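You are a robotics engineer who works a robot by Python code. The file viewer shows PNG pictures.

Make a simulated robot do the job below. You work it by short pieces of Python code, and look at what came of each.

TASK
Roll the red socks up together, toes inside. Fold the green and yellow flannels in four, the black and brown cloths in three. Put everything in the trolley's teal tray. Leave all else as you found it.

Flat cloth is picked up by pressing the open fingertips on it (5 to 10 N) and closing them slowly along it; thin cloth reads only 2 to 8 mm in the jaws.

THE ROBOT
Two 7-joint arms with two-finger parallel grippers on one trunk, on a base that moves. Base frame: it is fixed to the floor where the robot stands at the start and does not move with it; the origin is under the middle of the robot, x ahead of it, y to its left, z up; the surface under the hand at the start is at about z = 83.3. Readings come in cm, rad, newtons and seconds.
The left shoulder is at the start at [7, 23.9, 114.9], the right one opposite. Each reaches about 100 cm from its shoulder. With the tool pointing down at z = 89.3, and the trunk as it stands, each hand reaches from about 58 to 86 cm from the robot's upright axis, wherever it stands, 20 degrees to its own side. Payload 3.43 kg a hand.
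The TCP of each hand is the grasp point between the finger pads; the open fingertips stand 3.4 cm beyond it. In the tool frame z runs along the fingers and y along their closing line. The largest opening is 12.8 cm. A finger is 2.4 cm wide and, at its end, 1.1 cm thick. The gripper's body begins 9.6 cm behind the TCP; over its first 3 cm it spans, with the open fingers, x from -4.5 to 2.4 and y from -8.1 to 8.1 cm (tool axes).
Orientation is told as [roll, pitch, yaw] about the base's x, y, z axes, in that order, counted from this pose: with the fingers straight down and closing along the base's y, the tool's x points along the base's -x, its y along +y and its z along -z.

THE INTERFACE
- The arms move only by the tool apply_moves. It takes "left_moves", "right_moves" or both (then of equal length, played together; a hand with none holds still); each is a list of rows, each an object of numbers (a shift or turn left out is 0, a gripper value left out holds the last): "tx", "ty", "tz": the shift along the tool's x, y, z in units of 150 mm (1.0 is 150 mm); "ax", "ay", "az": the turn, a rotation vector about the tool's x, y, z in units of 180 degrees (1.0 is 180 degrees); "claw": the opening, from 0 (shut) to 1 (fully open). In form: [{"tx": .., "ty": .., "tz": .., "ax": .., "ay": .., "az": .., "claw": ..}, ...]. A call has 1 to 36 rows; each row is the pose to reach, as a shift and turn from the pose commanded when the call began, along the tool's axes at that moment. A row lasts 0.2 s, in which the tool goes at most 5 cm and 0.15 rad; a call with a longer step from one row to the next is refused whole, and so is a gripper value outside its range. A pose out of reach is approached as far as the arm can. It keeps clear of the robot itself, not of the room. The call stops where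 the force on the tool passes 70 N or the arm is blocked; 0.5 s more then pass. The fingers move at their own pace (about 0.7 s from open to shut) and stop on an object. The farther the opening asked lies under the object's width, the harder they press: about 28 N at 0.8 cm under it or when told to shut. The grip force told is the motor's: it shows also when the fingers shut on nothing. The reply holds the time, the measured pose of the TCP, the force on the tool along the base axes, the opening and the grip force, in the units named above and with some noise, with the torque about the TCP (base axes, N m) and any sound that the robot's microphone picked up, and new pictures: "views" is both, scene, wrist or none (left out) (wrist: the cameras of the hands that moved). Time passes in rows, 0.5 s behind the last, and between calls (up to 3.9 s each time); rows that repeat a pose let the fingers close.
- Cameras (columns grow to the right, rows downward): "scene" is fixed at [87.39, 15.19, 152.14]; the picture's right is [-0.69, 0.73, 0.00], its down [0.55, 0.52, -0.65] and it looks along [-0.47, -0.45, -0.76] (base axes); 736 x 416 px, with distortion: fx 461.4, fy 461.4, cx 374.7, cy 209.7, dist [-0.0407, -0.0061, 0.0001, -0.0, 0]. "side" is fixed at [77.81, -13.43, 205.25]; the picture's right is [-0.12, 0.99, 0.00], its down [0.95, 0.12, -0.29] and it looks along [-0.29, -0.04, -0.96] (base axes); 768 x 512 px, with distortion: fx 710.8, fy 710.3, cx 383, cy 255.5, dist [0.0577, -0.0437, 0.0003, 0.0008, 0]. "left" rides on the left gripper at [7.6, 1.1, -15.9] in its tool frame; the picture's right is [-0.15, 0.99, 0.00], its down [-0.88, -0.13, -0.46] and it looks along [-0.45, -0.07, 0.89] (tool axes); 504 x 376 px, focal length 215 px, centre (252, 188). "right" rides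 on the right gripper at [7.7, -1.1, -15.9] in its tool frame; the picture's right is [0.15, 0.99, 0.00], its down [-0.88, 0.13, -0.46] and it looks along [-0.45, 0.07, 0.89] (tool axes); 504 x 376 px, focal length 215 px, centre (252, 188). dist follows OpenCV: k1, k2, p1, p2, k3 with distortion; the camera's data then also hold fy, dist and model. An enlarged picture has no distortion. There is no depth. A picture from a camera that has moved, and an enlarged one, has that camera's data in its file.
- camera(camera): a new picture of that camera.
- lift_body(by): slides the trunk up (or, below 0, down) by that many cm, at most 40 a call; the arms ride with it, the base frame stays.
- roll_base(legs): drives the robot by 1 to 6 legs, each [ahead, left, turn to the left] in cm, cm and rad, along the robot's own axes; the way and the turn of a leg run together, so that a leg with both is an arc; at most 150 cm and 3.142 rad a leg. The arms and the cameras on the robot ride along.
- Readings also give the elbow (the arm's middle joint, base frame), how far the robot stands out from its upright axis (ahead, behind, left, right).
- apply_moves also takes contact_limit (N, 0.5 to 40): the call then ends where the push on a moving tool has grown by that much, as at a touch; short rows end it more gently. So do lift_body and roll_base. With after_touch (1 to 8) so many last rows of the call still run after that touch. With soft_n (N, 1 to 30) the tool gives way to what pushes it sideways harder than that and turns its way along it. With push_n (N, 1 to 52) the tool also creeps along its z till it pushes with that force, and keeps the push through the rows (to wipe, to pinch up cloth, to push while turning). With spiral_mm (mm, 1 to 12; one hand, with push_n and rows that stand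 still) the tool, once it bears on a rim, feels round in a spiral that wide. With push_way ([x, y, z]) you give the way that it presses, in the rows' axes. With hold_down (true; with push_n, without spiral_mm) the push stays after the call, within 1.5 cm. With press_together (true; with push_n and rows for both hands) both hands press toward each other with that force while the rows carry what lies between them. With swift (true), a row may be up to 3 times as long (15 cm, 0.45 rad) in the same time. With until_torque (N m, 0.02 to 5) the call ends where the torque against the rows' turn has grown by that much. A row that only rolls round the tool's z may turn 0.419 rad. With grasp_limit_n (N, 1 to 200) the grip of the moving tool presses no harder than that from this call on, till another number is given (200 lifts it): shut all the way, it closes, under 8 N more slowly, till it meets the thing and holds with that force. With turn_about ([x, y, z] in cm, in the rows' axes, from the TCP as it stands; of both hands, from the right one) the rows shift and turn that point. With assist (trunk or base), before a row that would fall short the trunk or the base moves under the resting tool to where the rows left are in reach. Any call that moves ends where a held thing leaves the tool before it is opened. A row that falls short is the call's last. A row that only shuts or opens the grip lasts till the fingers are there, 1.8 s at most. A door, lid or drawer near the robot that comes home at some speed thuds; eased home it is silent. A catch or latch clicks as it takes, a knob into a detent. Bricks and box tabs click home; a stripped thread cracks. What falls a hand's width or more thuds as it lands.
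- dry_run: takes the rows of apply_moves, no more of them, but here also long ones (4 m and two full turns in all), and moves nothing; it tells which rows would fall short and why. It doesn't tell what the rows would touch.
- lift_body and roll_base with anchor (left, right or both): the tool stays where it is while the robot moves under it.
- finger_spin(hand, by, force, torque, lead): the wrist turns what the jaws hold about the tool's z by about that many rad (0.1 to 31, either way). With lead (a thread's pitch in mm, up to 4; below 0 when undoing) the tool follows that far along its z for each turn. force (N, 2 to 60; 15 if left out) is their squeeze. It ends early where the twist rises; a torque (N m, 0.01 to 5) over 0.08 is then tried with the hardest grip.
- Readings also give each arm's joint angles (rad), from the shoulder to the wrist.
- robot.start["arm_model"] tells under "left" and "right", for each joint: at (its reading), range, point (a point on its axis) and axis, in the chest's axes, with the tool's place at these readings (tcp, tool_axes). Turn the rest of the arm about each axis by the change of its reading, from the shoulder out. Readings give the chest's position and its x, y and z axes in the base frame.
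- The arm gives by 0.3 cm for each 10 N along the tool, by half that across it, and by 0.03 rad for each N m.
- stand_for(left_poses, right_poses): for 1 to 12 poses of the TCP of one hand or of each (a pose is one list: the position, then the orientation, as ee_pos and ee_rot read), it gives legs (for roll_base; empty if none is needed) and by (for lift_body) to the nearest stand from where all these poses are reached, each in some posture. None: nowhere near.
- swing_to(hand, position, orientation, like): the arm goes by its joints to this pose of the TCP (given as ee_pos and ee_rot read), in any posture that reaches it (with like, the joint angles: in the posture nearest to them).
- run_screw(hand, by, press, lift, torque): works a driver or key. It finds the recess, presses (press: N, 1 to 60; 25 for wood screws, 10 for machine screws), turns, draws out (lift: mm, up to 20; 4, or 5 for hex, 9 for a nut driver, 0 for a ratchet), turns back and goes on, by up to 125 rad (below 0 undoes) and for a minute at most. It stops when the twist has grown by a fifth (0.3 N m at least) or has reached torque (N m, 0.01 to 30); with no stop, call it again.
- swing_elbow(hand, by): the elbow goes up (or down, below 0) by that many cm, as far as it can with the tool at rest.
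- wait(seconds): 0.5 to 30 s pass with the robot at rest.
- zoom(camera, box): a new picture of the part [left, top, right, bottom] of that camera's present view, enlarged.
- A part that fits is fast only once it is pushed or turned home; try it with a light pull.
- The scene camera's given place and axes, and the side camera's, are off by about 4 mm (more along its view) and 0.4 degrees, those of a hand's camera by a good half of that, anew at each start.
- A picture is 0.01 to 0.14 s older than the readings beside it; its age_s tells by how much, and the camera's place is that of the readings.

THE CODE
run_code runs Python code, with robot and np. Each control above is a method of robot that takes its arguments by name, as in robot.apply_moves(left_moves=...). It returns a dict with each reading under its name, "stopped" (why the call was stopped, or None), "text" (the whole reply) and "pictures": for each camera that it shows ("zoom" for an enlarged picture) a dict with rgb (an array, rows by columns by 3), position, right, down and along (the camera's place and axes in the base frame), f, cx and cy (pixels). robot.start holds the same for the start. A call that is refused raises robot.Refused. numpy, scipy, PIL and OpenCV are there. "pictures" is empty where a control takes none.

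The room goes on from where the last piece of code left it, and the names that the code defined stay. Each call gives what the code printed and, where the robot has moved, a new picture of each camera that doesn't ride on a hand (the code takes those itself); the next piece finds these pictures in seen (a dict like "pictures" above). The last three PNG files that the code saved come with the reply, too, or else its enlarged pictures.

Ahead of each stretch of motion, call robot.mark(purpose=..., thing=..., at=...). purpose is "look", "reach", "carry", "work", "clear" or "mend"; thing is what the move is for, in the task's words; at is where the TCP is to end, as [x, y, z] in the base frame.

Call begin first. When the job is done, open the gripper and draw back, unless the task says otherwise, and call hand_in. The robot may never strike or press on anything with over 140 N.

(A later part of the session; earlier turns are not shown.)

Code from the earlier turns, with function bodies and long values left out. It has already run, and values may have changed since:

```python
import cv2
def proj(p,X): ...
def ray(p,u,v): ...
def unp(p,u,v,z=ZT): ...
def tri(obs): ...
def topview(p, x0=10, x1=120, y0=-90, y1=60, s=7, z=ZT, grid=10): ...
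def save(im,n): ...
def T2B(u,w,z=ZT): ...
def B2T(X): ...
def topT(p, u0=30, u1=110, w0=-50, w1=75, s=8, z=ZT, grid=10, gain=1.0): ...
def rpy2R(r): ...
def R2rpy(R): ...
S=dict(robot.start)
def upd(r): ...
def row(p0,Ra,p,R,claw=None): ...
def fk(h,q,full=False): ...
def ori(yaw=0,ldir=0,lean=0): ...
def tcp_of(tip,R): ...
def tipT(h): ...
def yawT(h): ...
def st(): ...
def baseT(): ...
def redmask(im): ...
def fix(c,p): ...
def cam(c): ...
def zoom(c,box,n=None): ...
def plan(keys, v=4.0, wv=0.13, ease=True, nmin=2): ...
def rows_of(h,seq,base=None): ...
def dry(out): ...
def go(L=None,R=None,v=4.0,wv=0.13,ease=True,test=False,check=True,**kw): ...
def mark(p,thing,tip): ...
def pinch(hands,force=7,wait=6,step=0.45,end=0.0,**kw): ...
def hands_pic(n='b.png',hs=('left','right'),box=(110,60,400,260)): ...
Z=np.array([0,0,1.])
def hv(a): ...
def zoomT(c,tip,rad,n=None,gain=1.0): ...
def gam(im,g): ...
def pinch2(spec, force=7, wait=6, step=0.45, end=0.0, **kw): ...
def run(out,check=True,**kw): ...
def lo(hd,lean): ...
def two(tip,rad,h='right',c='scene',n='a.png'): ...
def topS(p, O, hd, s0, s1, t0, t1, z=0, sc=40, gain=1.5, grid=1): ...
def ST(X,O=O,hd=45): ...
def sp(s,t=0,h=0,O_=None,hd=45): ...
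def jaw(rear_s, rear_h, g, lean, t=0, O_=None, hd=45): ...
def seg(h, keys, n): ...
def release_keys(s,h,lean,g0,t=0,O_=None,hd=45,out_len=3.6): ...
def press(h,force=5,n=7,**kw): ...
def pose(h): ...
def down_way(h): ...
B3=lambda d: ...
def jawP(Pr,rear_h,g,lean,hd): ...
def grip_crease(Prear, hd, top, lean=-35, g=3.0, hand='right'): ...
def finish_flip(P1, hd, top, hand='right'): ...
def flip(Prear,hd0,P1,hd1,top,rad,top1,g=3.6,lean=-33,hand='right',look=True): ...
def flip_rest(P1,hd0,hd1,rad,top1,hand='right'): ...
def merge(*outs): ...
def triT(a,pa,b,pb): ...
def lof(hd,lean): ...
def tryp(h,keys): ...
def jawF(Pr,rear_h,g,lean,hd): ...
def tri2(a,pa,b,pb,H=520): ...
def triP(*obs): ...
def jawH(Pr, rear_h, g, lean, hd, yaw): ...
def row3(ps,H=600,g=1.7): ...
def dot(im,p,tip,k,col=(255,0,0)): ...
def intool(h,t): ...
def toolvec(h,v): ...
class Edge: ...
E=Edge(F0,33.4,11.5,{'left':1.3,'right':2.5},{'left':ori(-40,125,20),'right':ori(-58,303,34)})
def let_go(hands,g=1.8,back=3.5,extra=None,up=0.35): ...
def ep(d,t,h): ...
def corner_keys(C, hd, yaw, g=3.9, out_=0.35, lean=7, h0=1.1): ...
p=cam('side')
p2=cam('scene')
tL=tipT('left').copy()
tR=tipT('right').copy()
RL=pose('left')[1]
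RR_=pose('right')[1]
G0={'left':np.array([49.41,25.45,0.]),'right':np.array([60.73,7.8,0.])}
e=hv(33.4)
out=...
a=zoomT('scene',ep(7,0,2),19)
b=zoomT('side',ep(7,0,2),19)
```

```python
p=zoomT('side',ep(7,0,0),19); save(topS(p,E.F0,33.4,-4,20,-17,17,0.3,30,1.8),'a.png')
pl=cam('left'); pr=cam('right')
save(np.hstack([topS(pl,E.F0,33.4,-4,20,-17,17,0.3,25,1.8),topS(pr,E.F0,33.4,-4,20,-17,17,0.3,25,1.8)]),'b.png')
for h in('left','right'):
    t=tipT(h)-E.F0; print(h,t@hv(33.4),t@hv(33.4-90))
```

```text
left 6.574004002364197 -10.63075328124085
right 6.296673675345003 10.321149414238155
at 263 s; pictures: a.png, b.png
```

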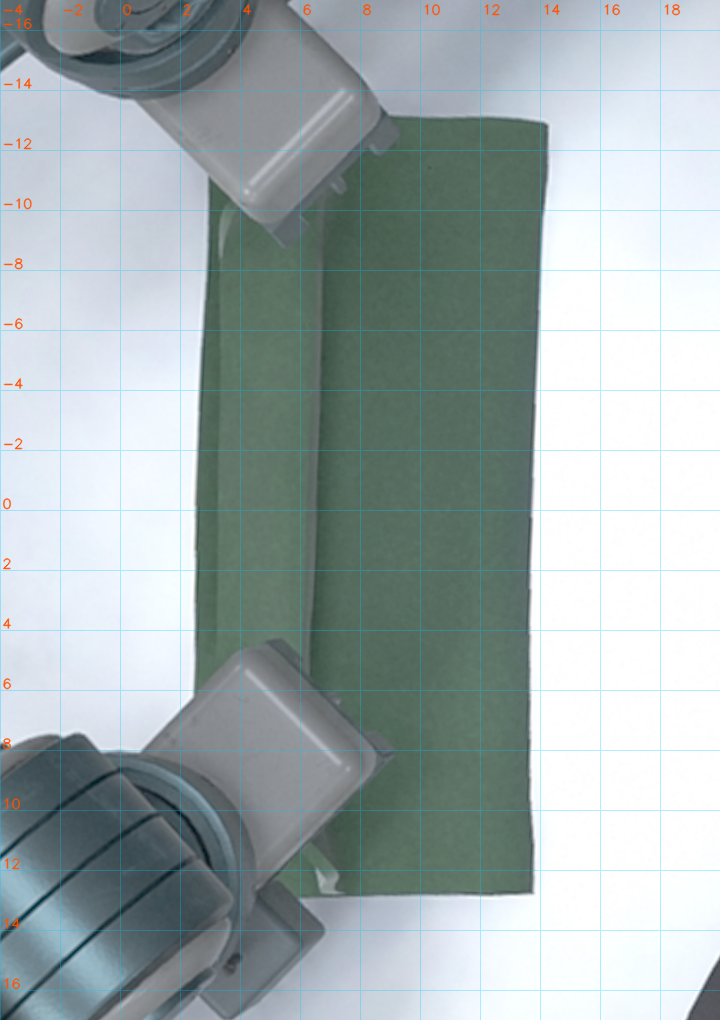

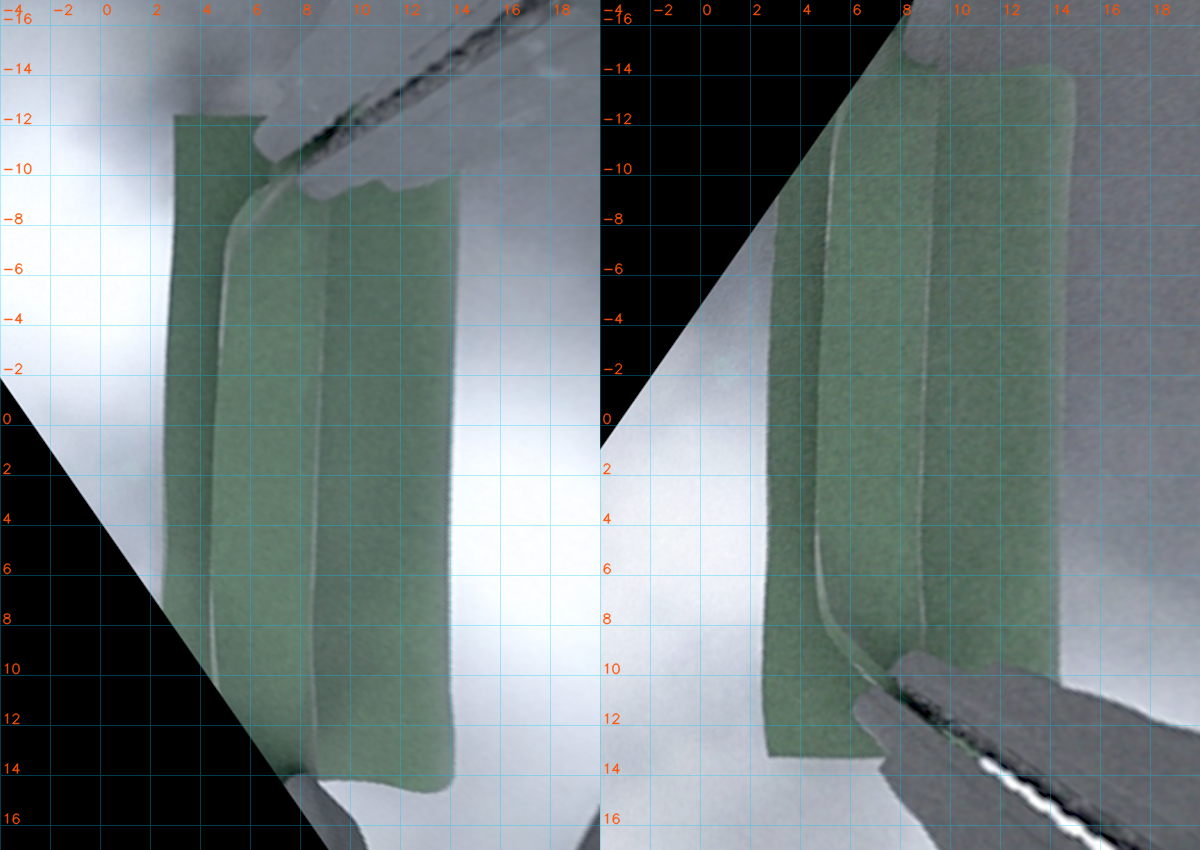

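```python
def gk(h,d,z,g=0):
    t=-10.6 if h=='left' else 10.35; dd=0.45 if h=='left' else 0
    return (ep(d+dd,t,z),RL if h=='left' else RR_,g)
mark('work','green flannel',gk('right',12.6,9.8)[0])
go(L=[gk('left',9,8.6),gk('left',12.6,9.8)],R=[gk('right',9,8.6),gk('right',12.6,9.8)],v=2.0)
st()
a=zoomT('scene',ep(9,0,3),19); p=zoomT('side',ep(7,0,0),19); save(gam(a['rgb'],1.6),'a.png'); save(topS(p,E.F0,33.4,-4,20,-17,17,0.3,25,1.8),'b.png')
```

```text
left tip [58.56 31.46  9.78] yaw 78 w 0.54 g 6.3 F [-0.5, 0.0, -0.4] q [ 1.65  0.66 -2.05  2.08 -1.87  1.13 -0.28]
right tip [69.67 13.78  9.86] yaw -12 w 0.35 g 8.8 F [-0.8, -0.1, -0.3] q [ 1.51  0.28 -1.82  1.47 -1.59  1.18 -1.74]
at 265 s; pictures: scene, side, a.png, b.png
```

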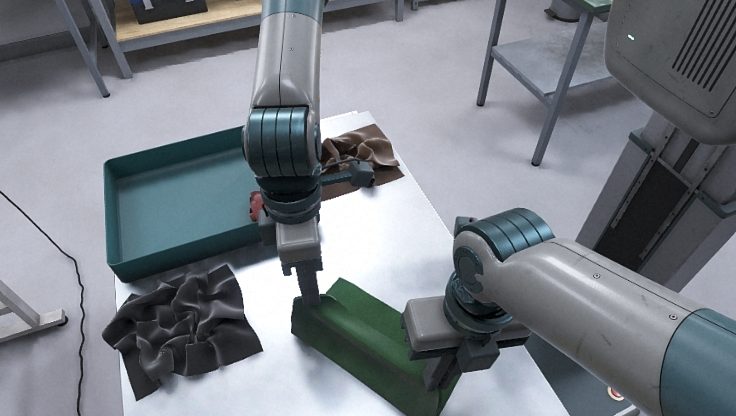

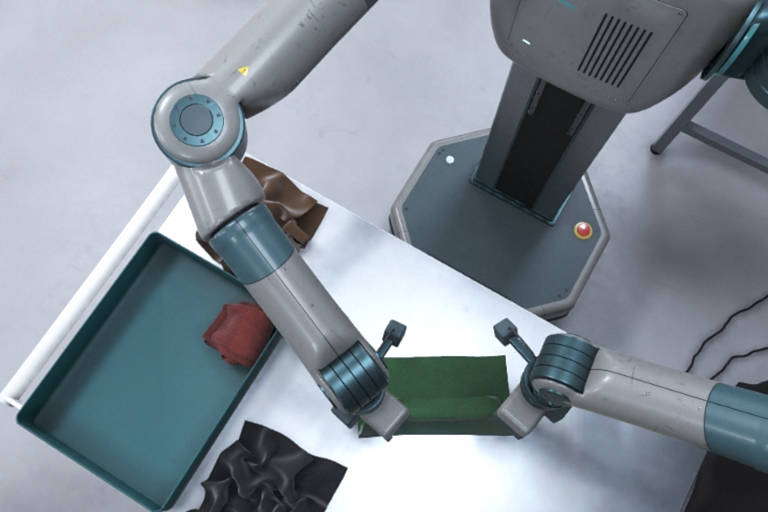

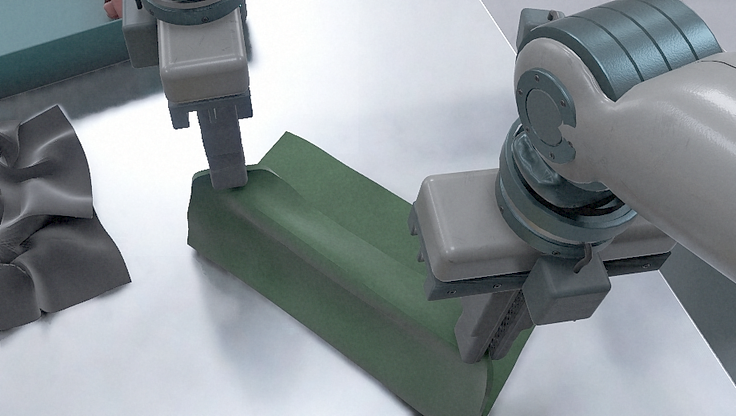

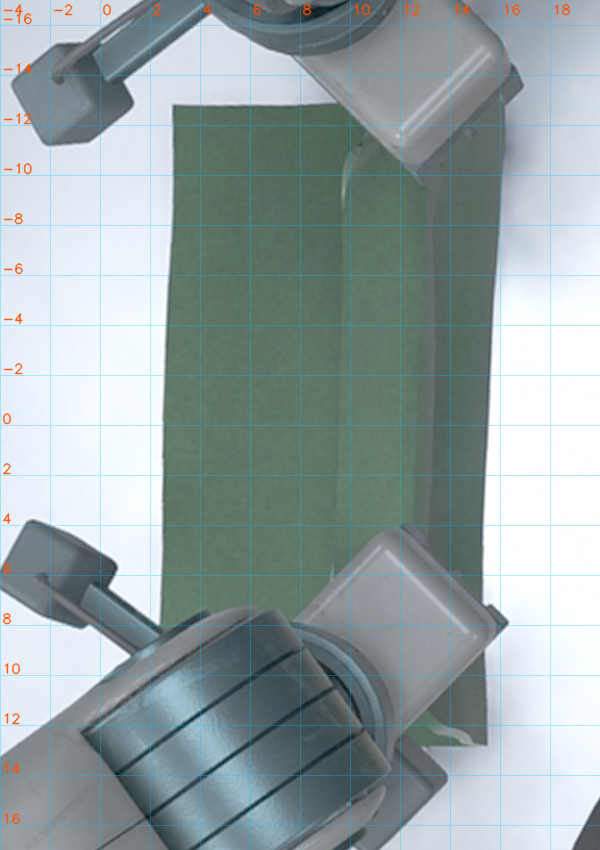

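```python
mark('work','green flannel',gk('right',4.8,1.0)[0])
P=[(8.8,8.1),(6.1,5.2),(5.0,2.6),(4.8,1.0)]
go(L=[gk('left',*x) for x in P],R=[gk('right',*x) for x in P],v=2.0)
st()
a=zoomT('scene',ep(9,0,1),19); p=zoomT('side',ep(7,0,0),19); save(gam(a['rgb'],1.6),'a.png'); save(topS(p,E.F0,33.4,-4,20,-17,17,0.6,25,1.8),'b.png'); hands_pic('c.png')
```

```text
left tip [51.97 27.16  1.01] yaw 78 w 0.54 g 6.6 F [0.1, -0.6, 0.3] q [ 1.47  0.54 -2.12  2.13 -2.14  1.13  0.  ]
right tip [63.13  9.36  1.04] yaw -12 w 0.35 g 9.1 F [-0.2, 0.4, 0.1] q [ 1.41  0.38 -1.93  1.66 -1.77  1.05 -1.59]
at 268 s; pictures: scene, side, a.png, b.png, c.png
```

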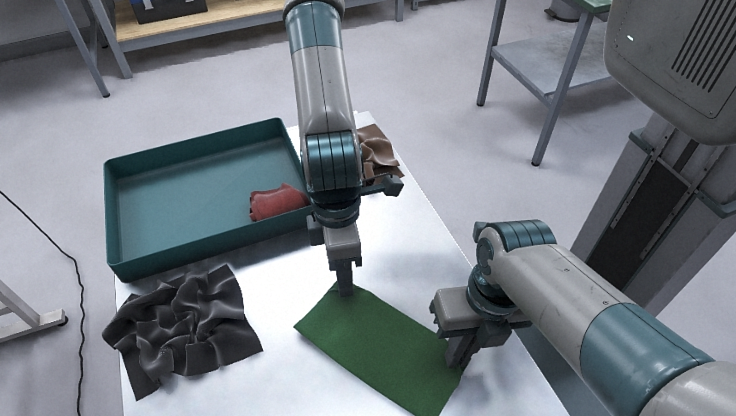

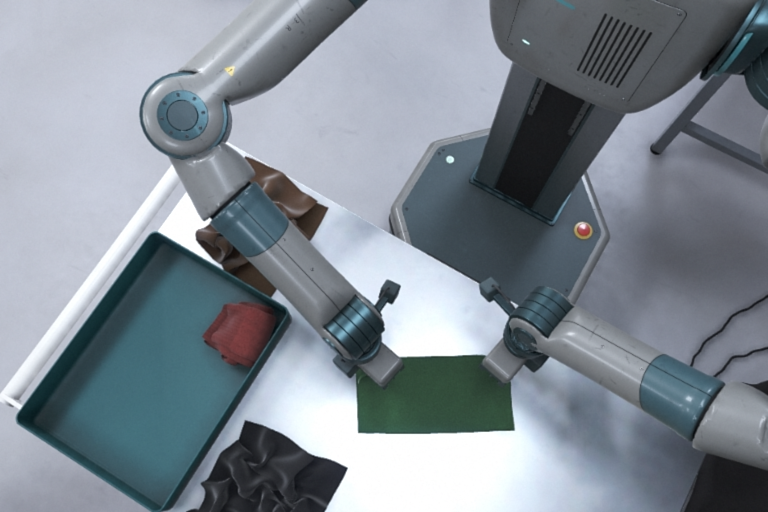

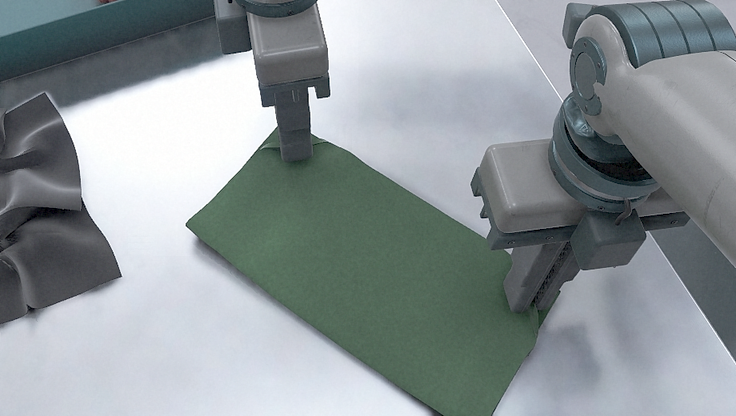

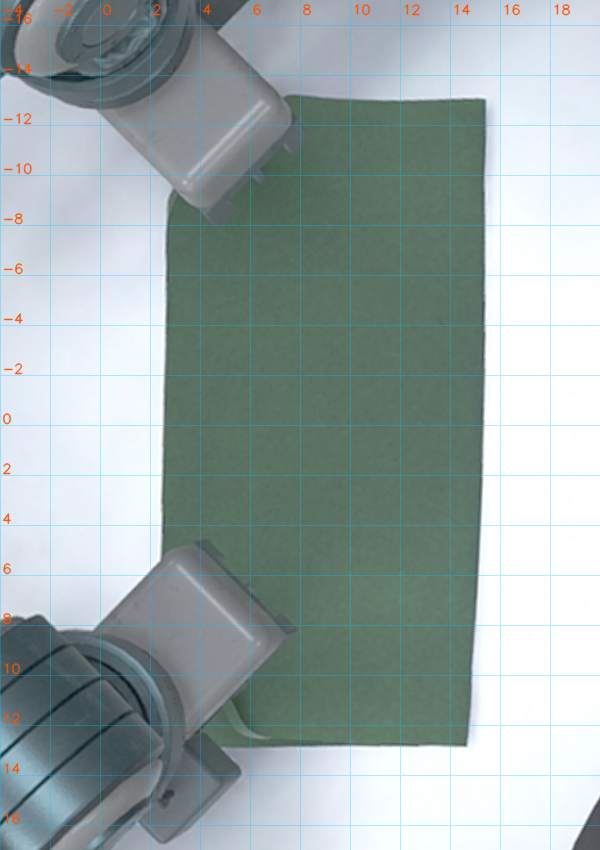

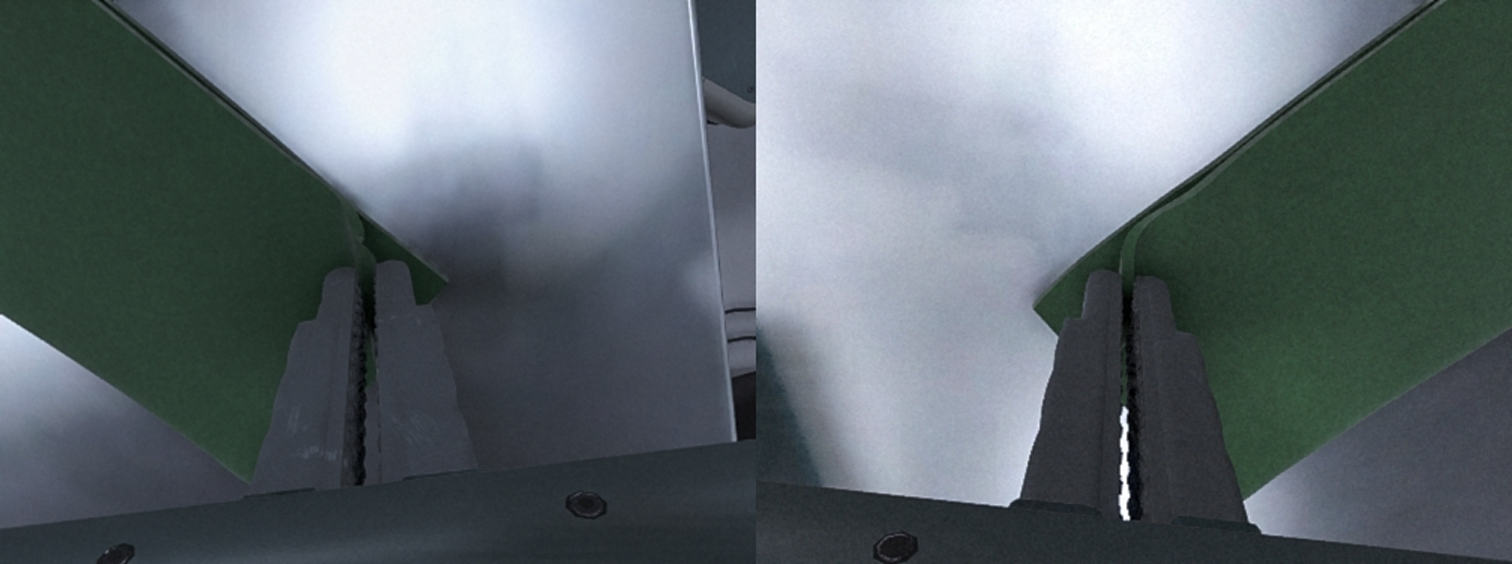

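```python
mark('clear','green flannel',tipT('right')-2.2*hv(78.4))
def relkeys(h,hd,g=4.4):
    t=tipT(h); R=pose(h)[1]; w0=S[h+'_gripper_width']
    c=t-hv(hd)*((g-w0)/2+0.3)+0.05*Z
    return seg(h,[(t,R,w0),(c,R,g)],[4])
run({'left':relkeys('left',-11.6),'right':relkeys('right',78.4)})
st()
a=zoomT('scene',ep(9,0,1),19); save(gam(a['rgb'],1.6),'a.png'); hands_pic('c.png')
```

```text
left tip [49.85 27.56  1.08] yaw 78 w 4.46 g 0.1 F [0.7, -0.6, -0.1] q [ 1.45  0.56 -2.12  2.19 -2.18  1.16  0.05]
right tip [62.71  7.04  1.11] yaw -12 w 4.35 g 0.1 F [-0.4, 0.3, -0.5] q [ 1.42  0.43 -1.93  1.7  -1.77  1.05 -1.61]
at 269 s; pictures: scene, side, a.png, c.png
```

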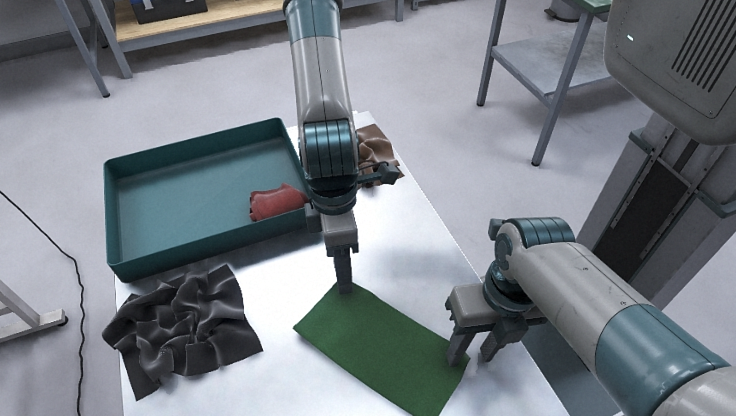

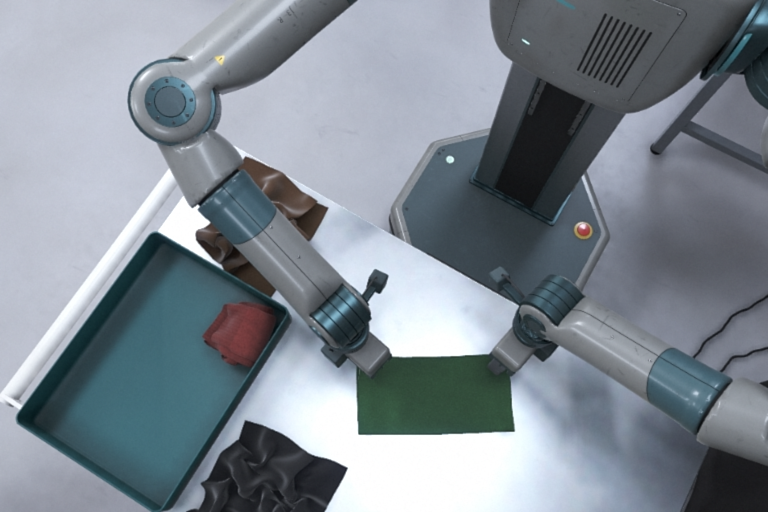

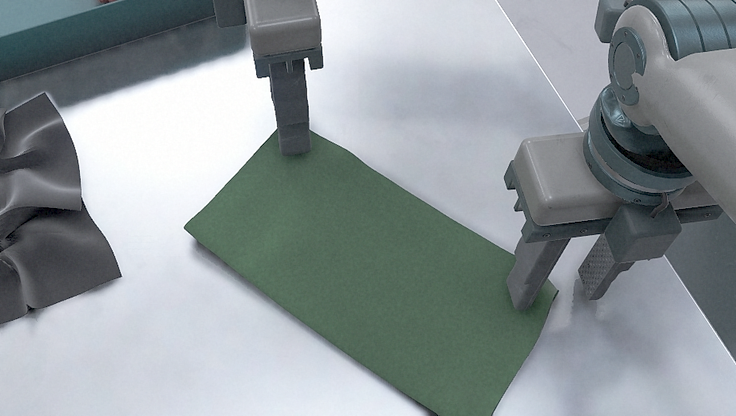

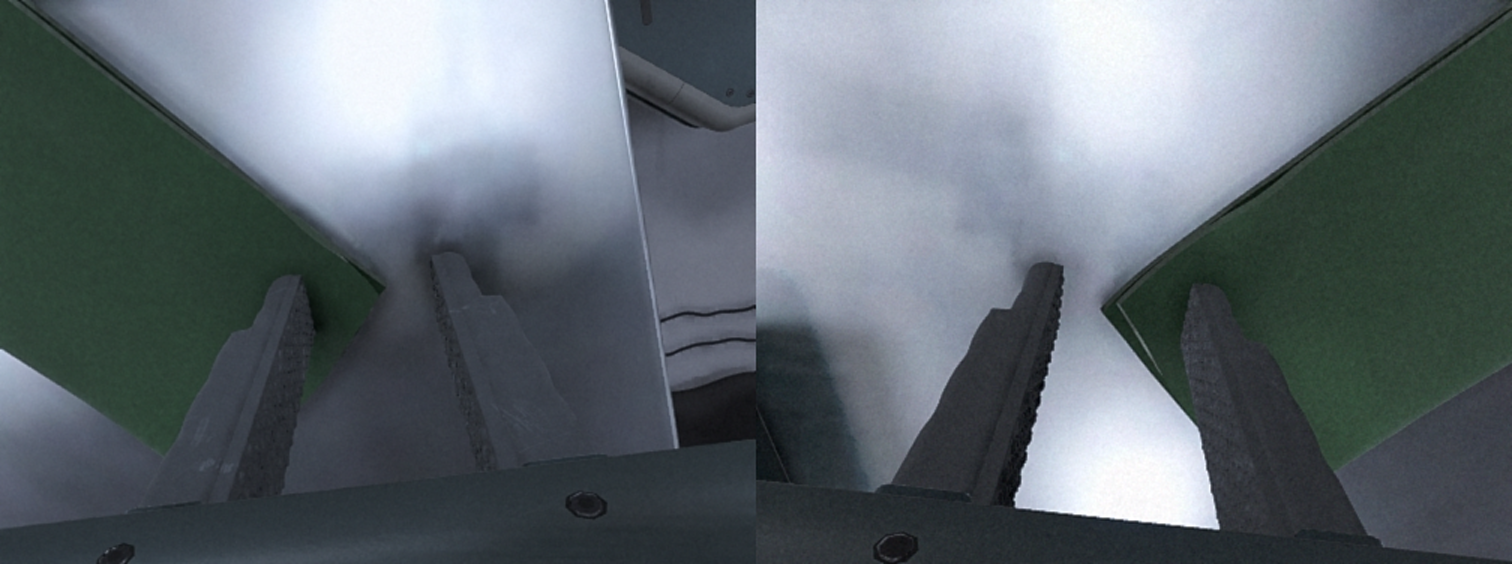

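```python
Pe=ep(8.8,12.7,0)
kR=corner_keys(Pe,123.4,33.4,g=4.2,out_=0.45,lean=8,h0=1.6)
tR=tipT('right'); tL=tipT('left')
RY=ori(133,223,7)
oR=plan({'right':[(tR+2.6*Z,None,4.3),(kR[0][0]-0.3*Z,kR[0][1],4.2),kR[1]]},v=2.5)
oL=plan({'left':[(tL+4*Z+np.array([0.5,0.3,0]),None,4.3),(np.array([61,32,11.]),ori(105,200,5),4.0),(np.array([73.5,37.5,13.]),RY,4.0)]},v=3.5)
out=merge(oR,oL); print(dry(out))
mark('reach','green flannel',kR[1][0])
run(out); st()
a=zoomT('scene',ep(9,0,1),19); save(gam(a['rgb'],1.6),'a.png'); pl=cam('left'); pr=cam('right'); save(row3([pl,pr],600,1.4),'b.png')
save(topT(pl,66,106,28,68,s=20,grid=5,gain=1.3),'c.png')
```

```text
every row is in reach
left tip [73.48 37.53 12.97] yaw 133 w 4.16 g 0.1 F [-0.4, 0.0, -0.9] q [ 1.62  0.59 -1.92  1.54 -1.65  1.27  0.16]
right tip [66.93 11.08  1.57] yaw 33 w 4.35 g 0.0 F [-0.5, 0.4, -0.1] q [ 1.39  0.29 -1.88  1.39 -1.56  1.11 -2.62]
at 272 s; pictures: scene, side, a.png, b.png, c.png
```

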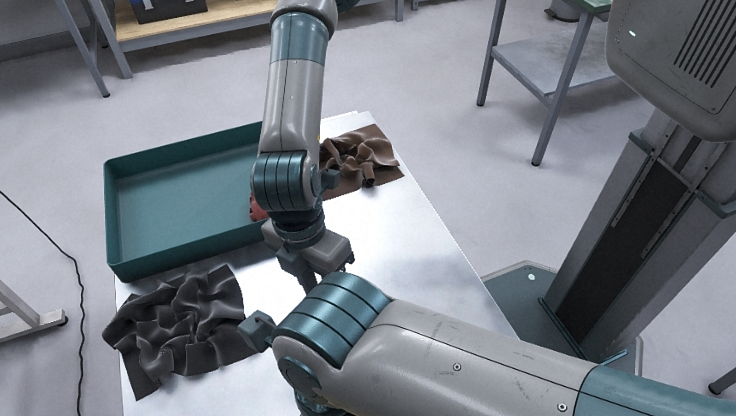

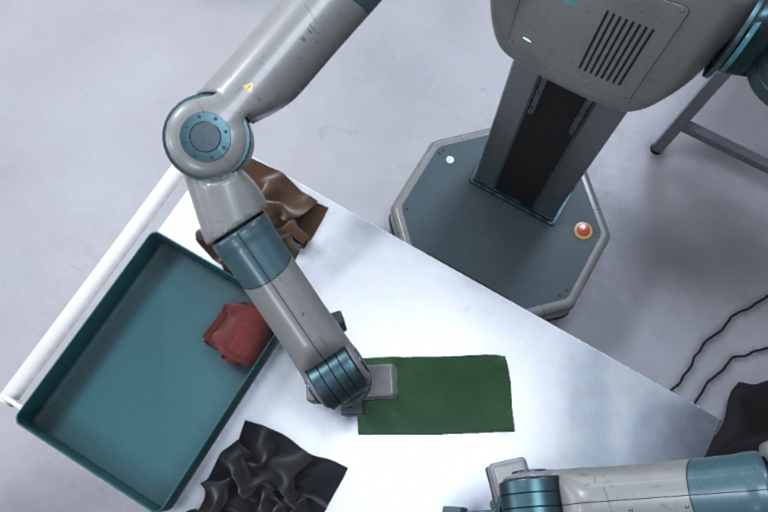

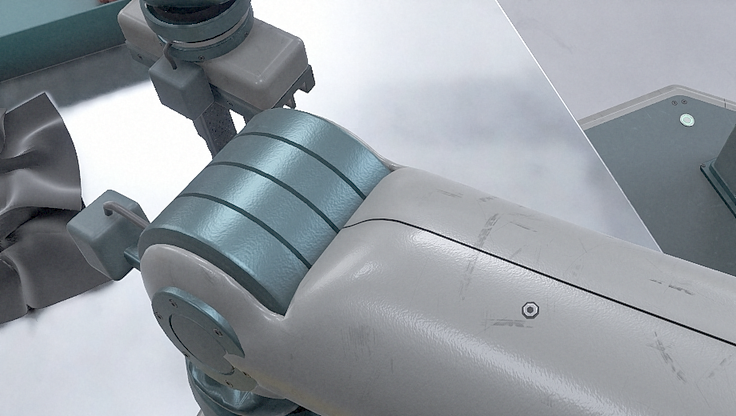

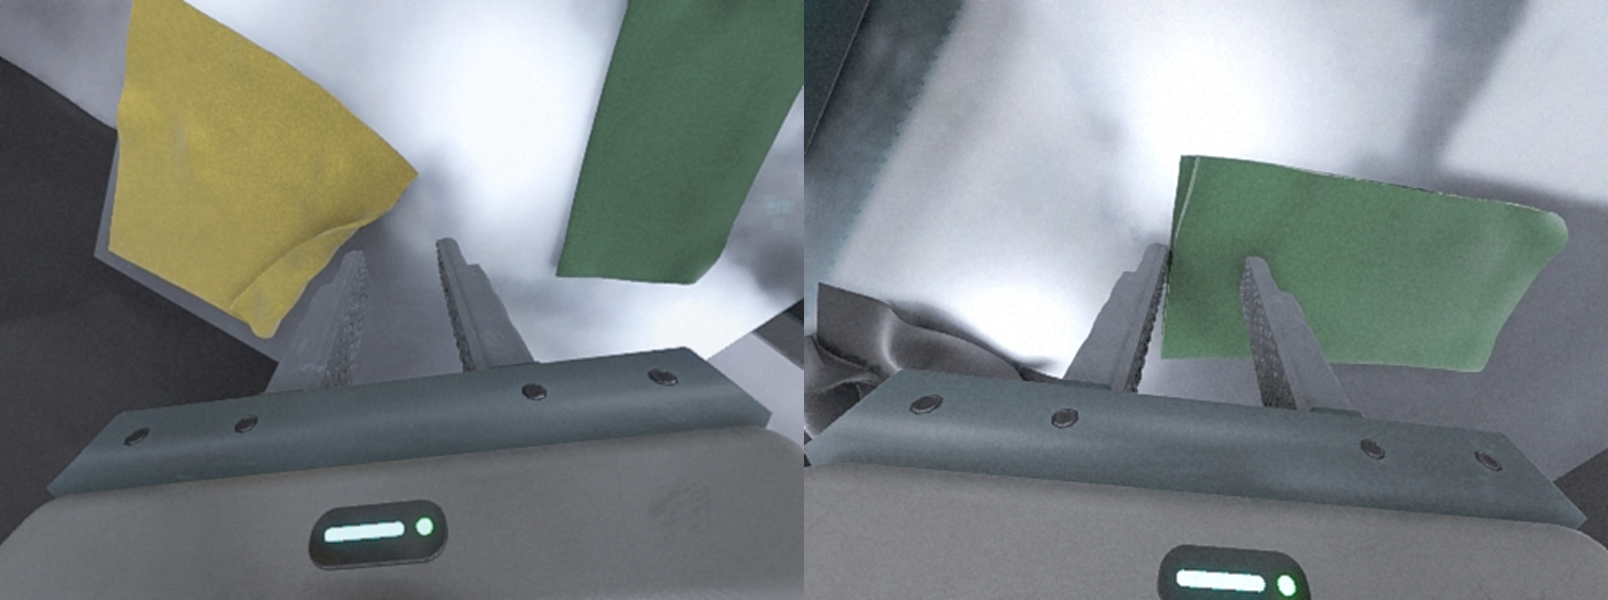

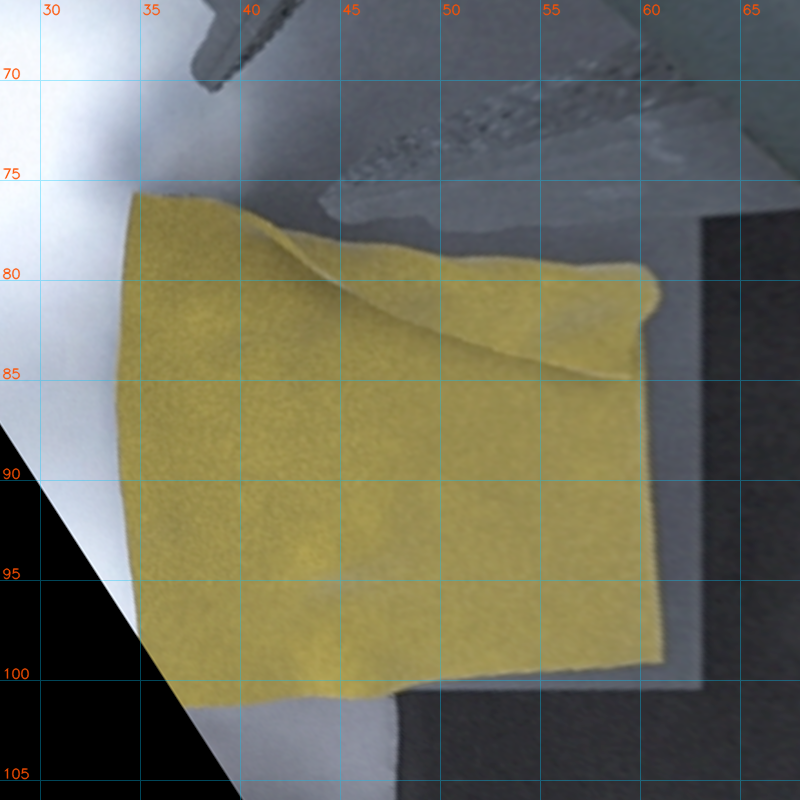

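```python
mark('reach','green flannel',Pe+3.7*hv(123.4))
pinch2({'right':2.0*hv(123.4)},force=7,wait=6); PRESSED={'right':7}
st()
z=zoom('right',(110,60,400,260)); b=zoomT('side',ep(8,5,1),15); save(row3([z,b],600,1.5),'a.png')
```

```text
left tip [73.47 37.55 13.04] yaw 133 w 4.16 g 0.1 F [-0.5, 0.1, -0.5] q [ 1.62  0.59 -1.92  1.54 -1.65  1.27  0.16]
right tip [65.74 12.98  0.41] yaw 33 w 1.03 g 27.0 F [0.1, -1.7, 6.9] q [ 1.38  0.26 -1.89  1.4  -1.59  1.1  -2.57]
at 275 s; pictures: scene, side, a.png
```

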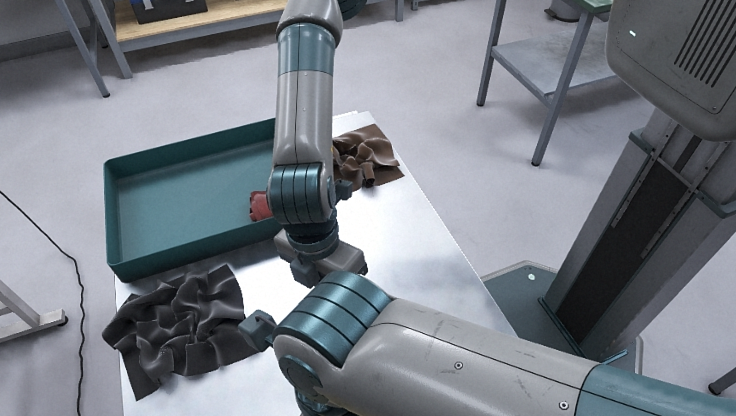

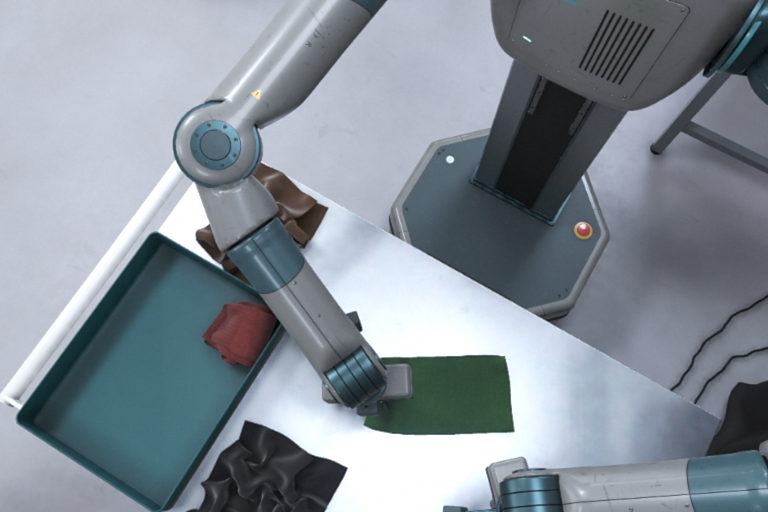

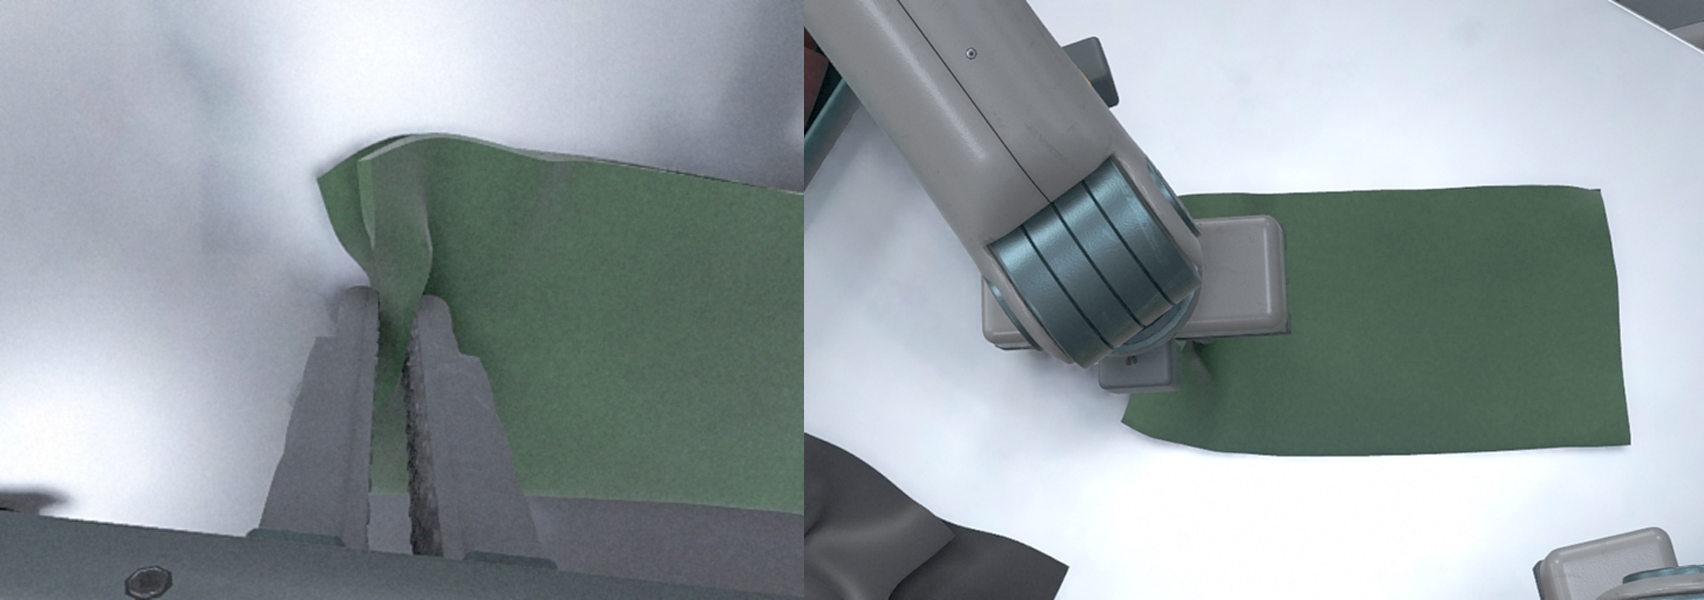

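```python
K=[(np.array([63.5,16.2,9.]),ori(33.4,303,5),0),(np.array([62.5,17.0,20.]),ori(25,303,0),0),(np.array([68,9,28.5]),ori(-15,180,3),0),(np.array([81.5,-11.5,29.]),ori(-78,180,14),0),(np.array([85.2,-15.6,24.5]),ori(-90,180,18),0)]
out=plan({'right':K},v=[2.8,3.2,3.2,3.2,2.2],wv=0.11); print(len(out['right']),dry(out))
mark('carry','green flannel',K[-1][0])
run(out); PRESSED={}; st()
a=zoomT('scene',np.array([86,-15,12.]),20); b=zoomT('side',np.array([84,-17,10.]),20); save(row3([a,b],600,1.6),'a.png'); pr=cam('right'); pl=cam('left'); save(row3([pl,pr],500,1.4),'b.png')
```

```text
29 every row is in reach
left tip [73.48 37.44 13.02] yaw 133 w 4.16 g 0.0 F [-0.8, -0.3, -0.7] q [ 1.62  0.59 -1.92  1.54 -1.66  1.26  0.16]
right tip [ 85.32 -15.69  24.39] yaw -90 w 0.78 g 20.7 F [-0.1, -0.7, -0.9] q [ 1.74  0.64 -1.87  1.32 -1.6   1.16 -0.87]
at 283 s; pictures: scene, side, a.png, b.png
```

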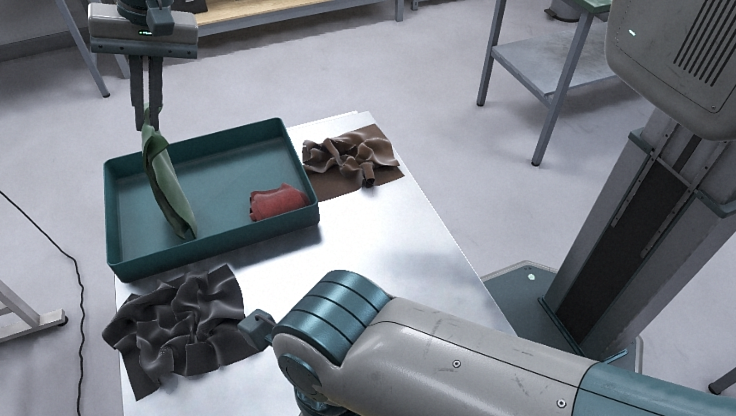

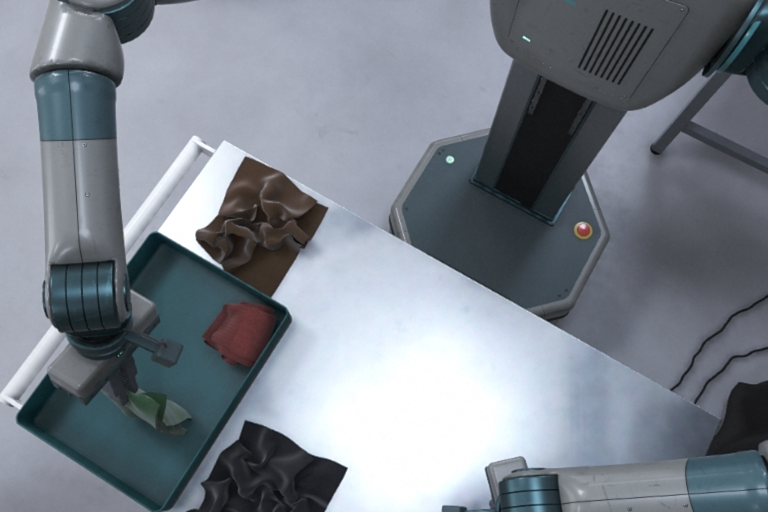

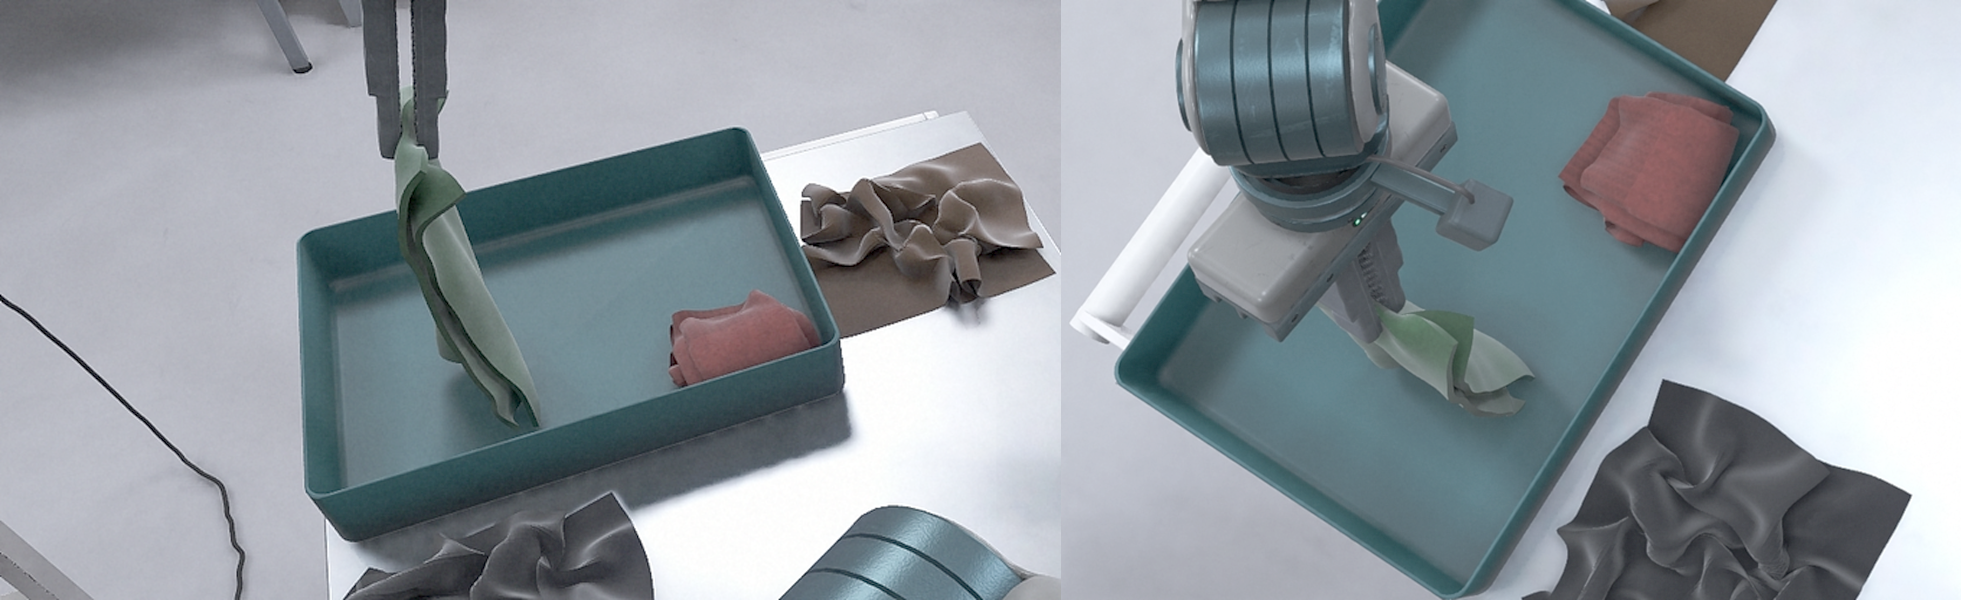

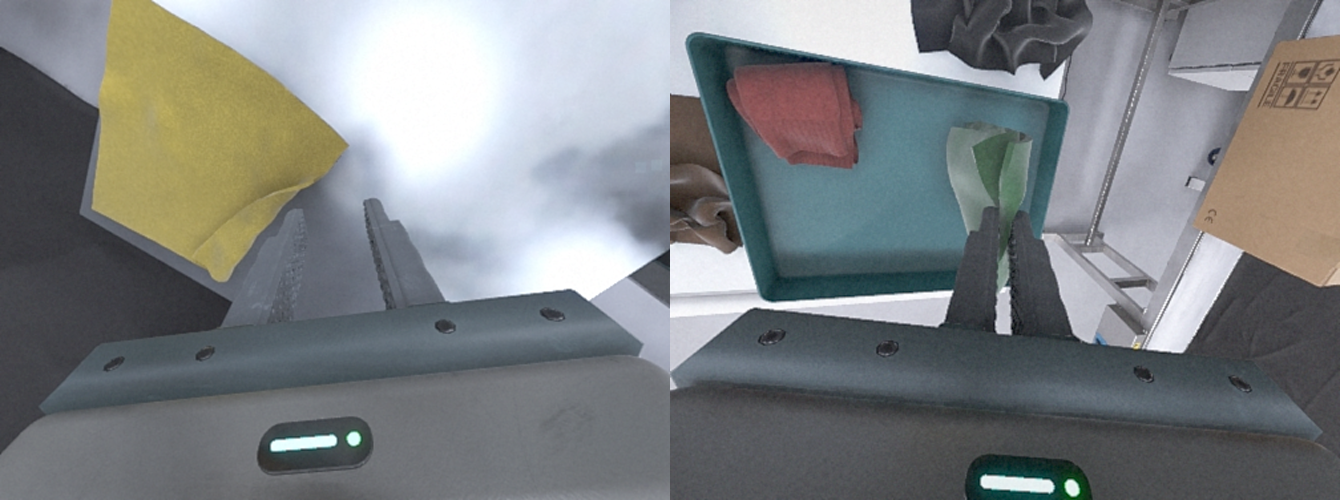

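```python
a=zoomT('scene',np.array([86,-15,13.]),13); b=zoomT('side',np.array([85.5,-15,12.]),11); c=zoomT('right',np.array([86,-14,12.]),10)
save(gam(cv2.resize(a['rgb'],None,fx=1.8,fy=1.8,interpolation=cv2.INTER_CUBIC),1.7),'a.png');save(gam(cv2.resize(b['rgb'],None,fx=1.6,fy=1.6,interpolation=cv2.INTER_CUBIC),1.7),'b.png');save(gam(cv2.resize(c['rgb'],None,fx=2,fy=2,interpolation=cv2.INTER_CUBIC),1.7),'c.png')
print(a['rgb'].shape,b['rgb'].shape,c['rgb'].shape)
```

```text
(416, 736, 3) (512, 768, 3) (376, 504, 3)
at 284 s; pictures: a.png, b.png, c.png
```

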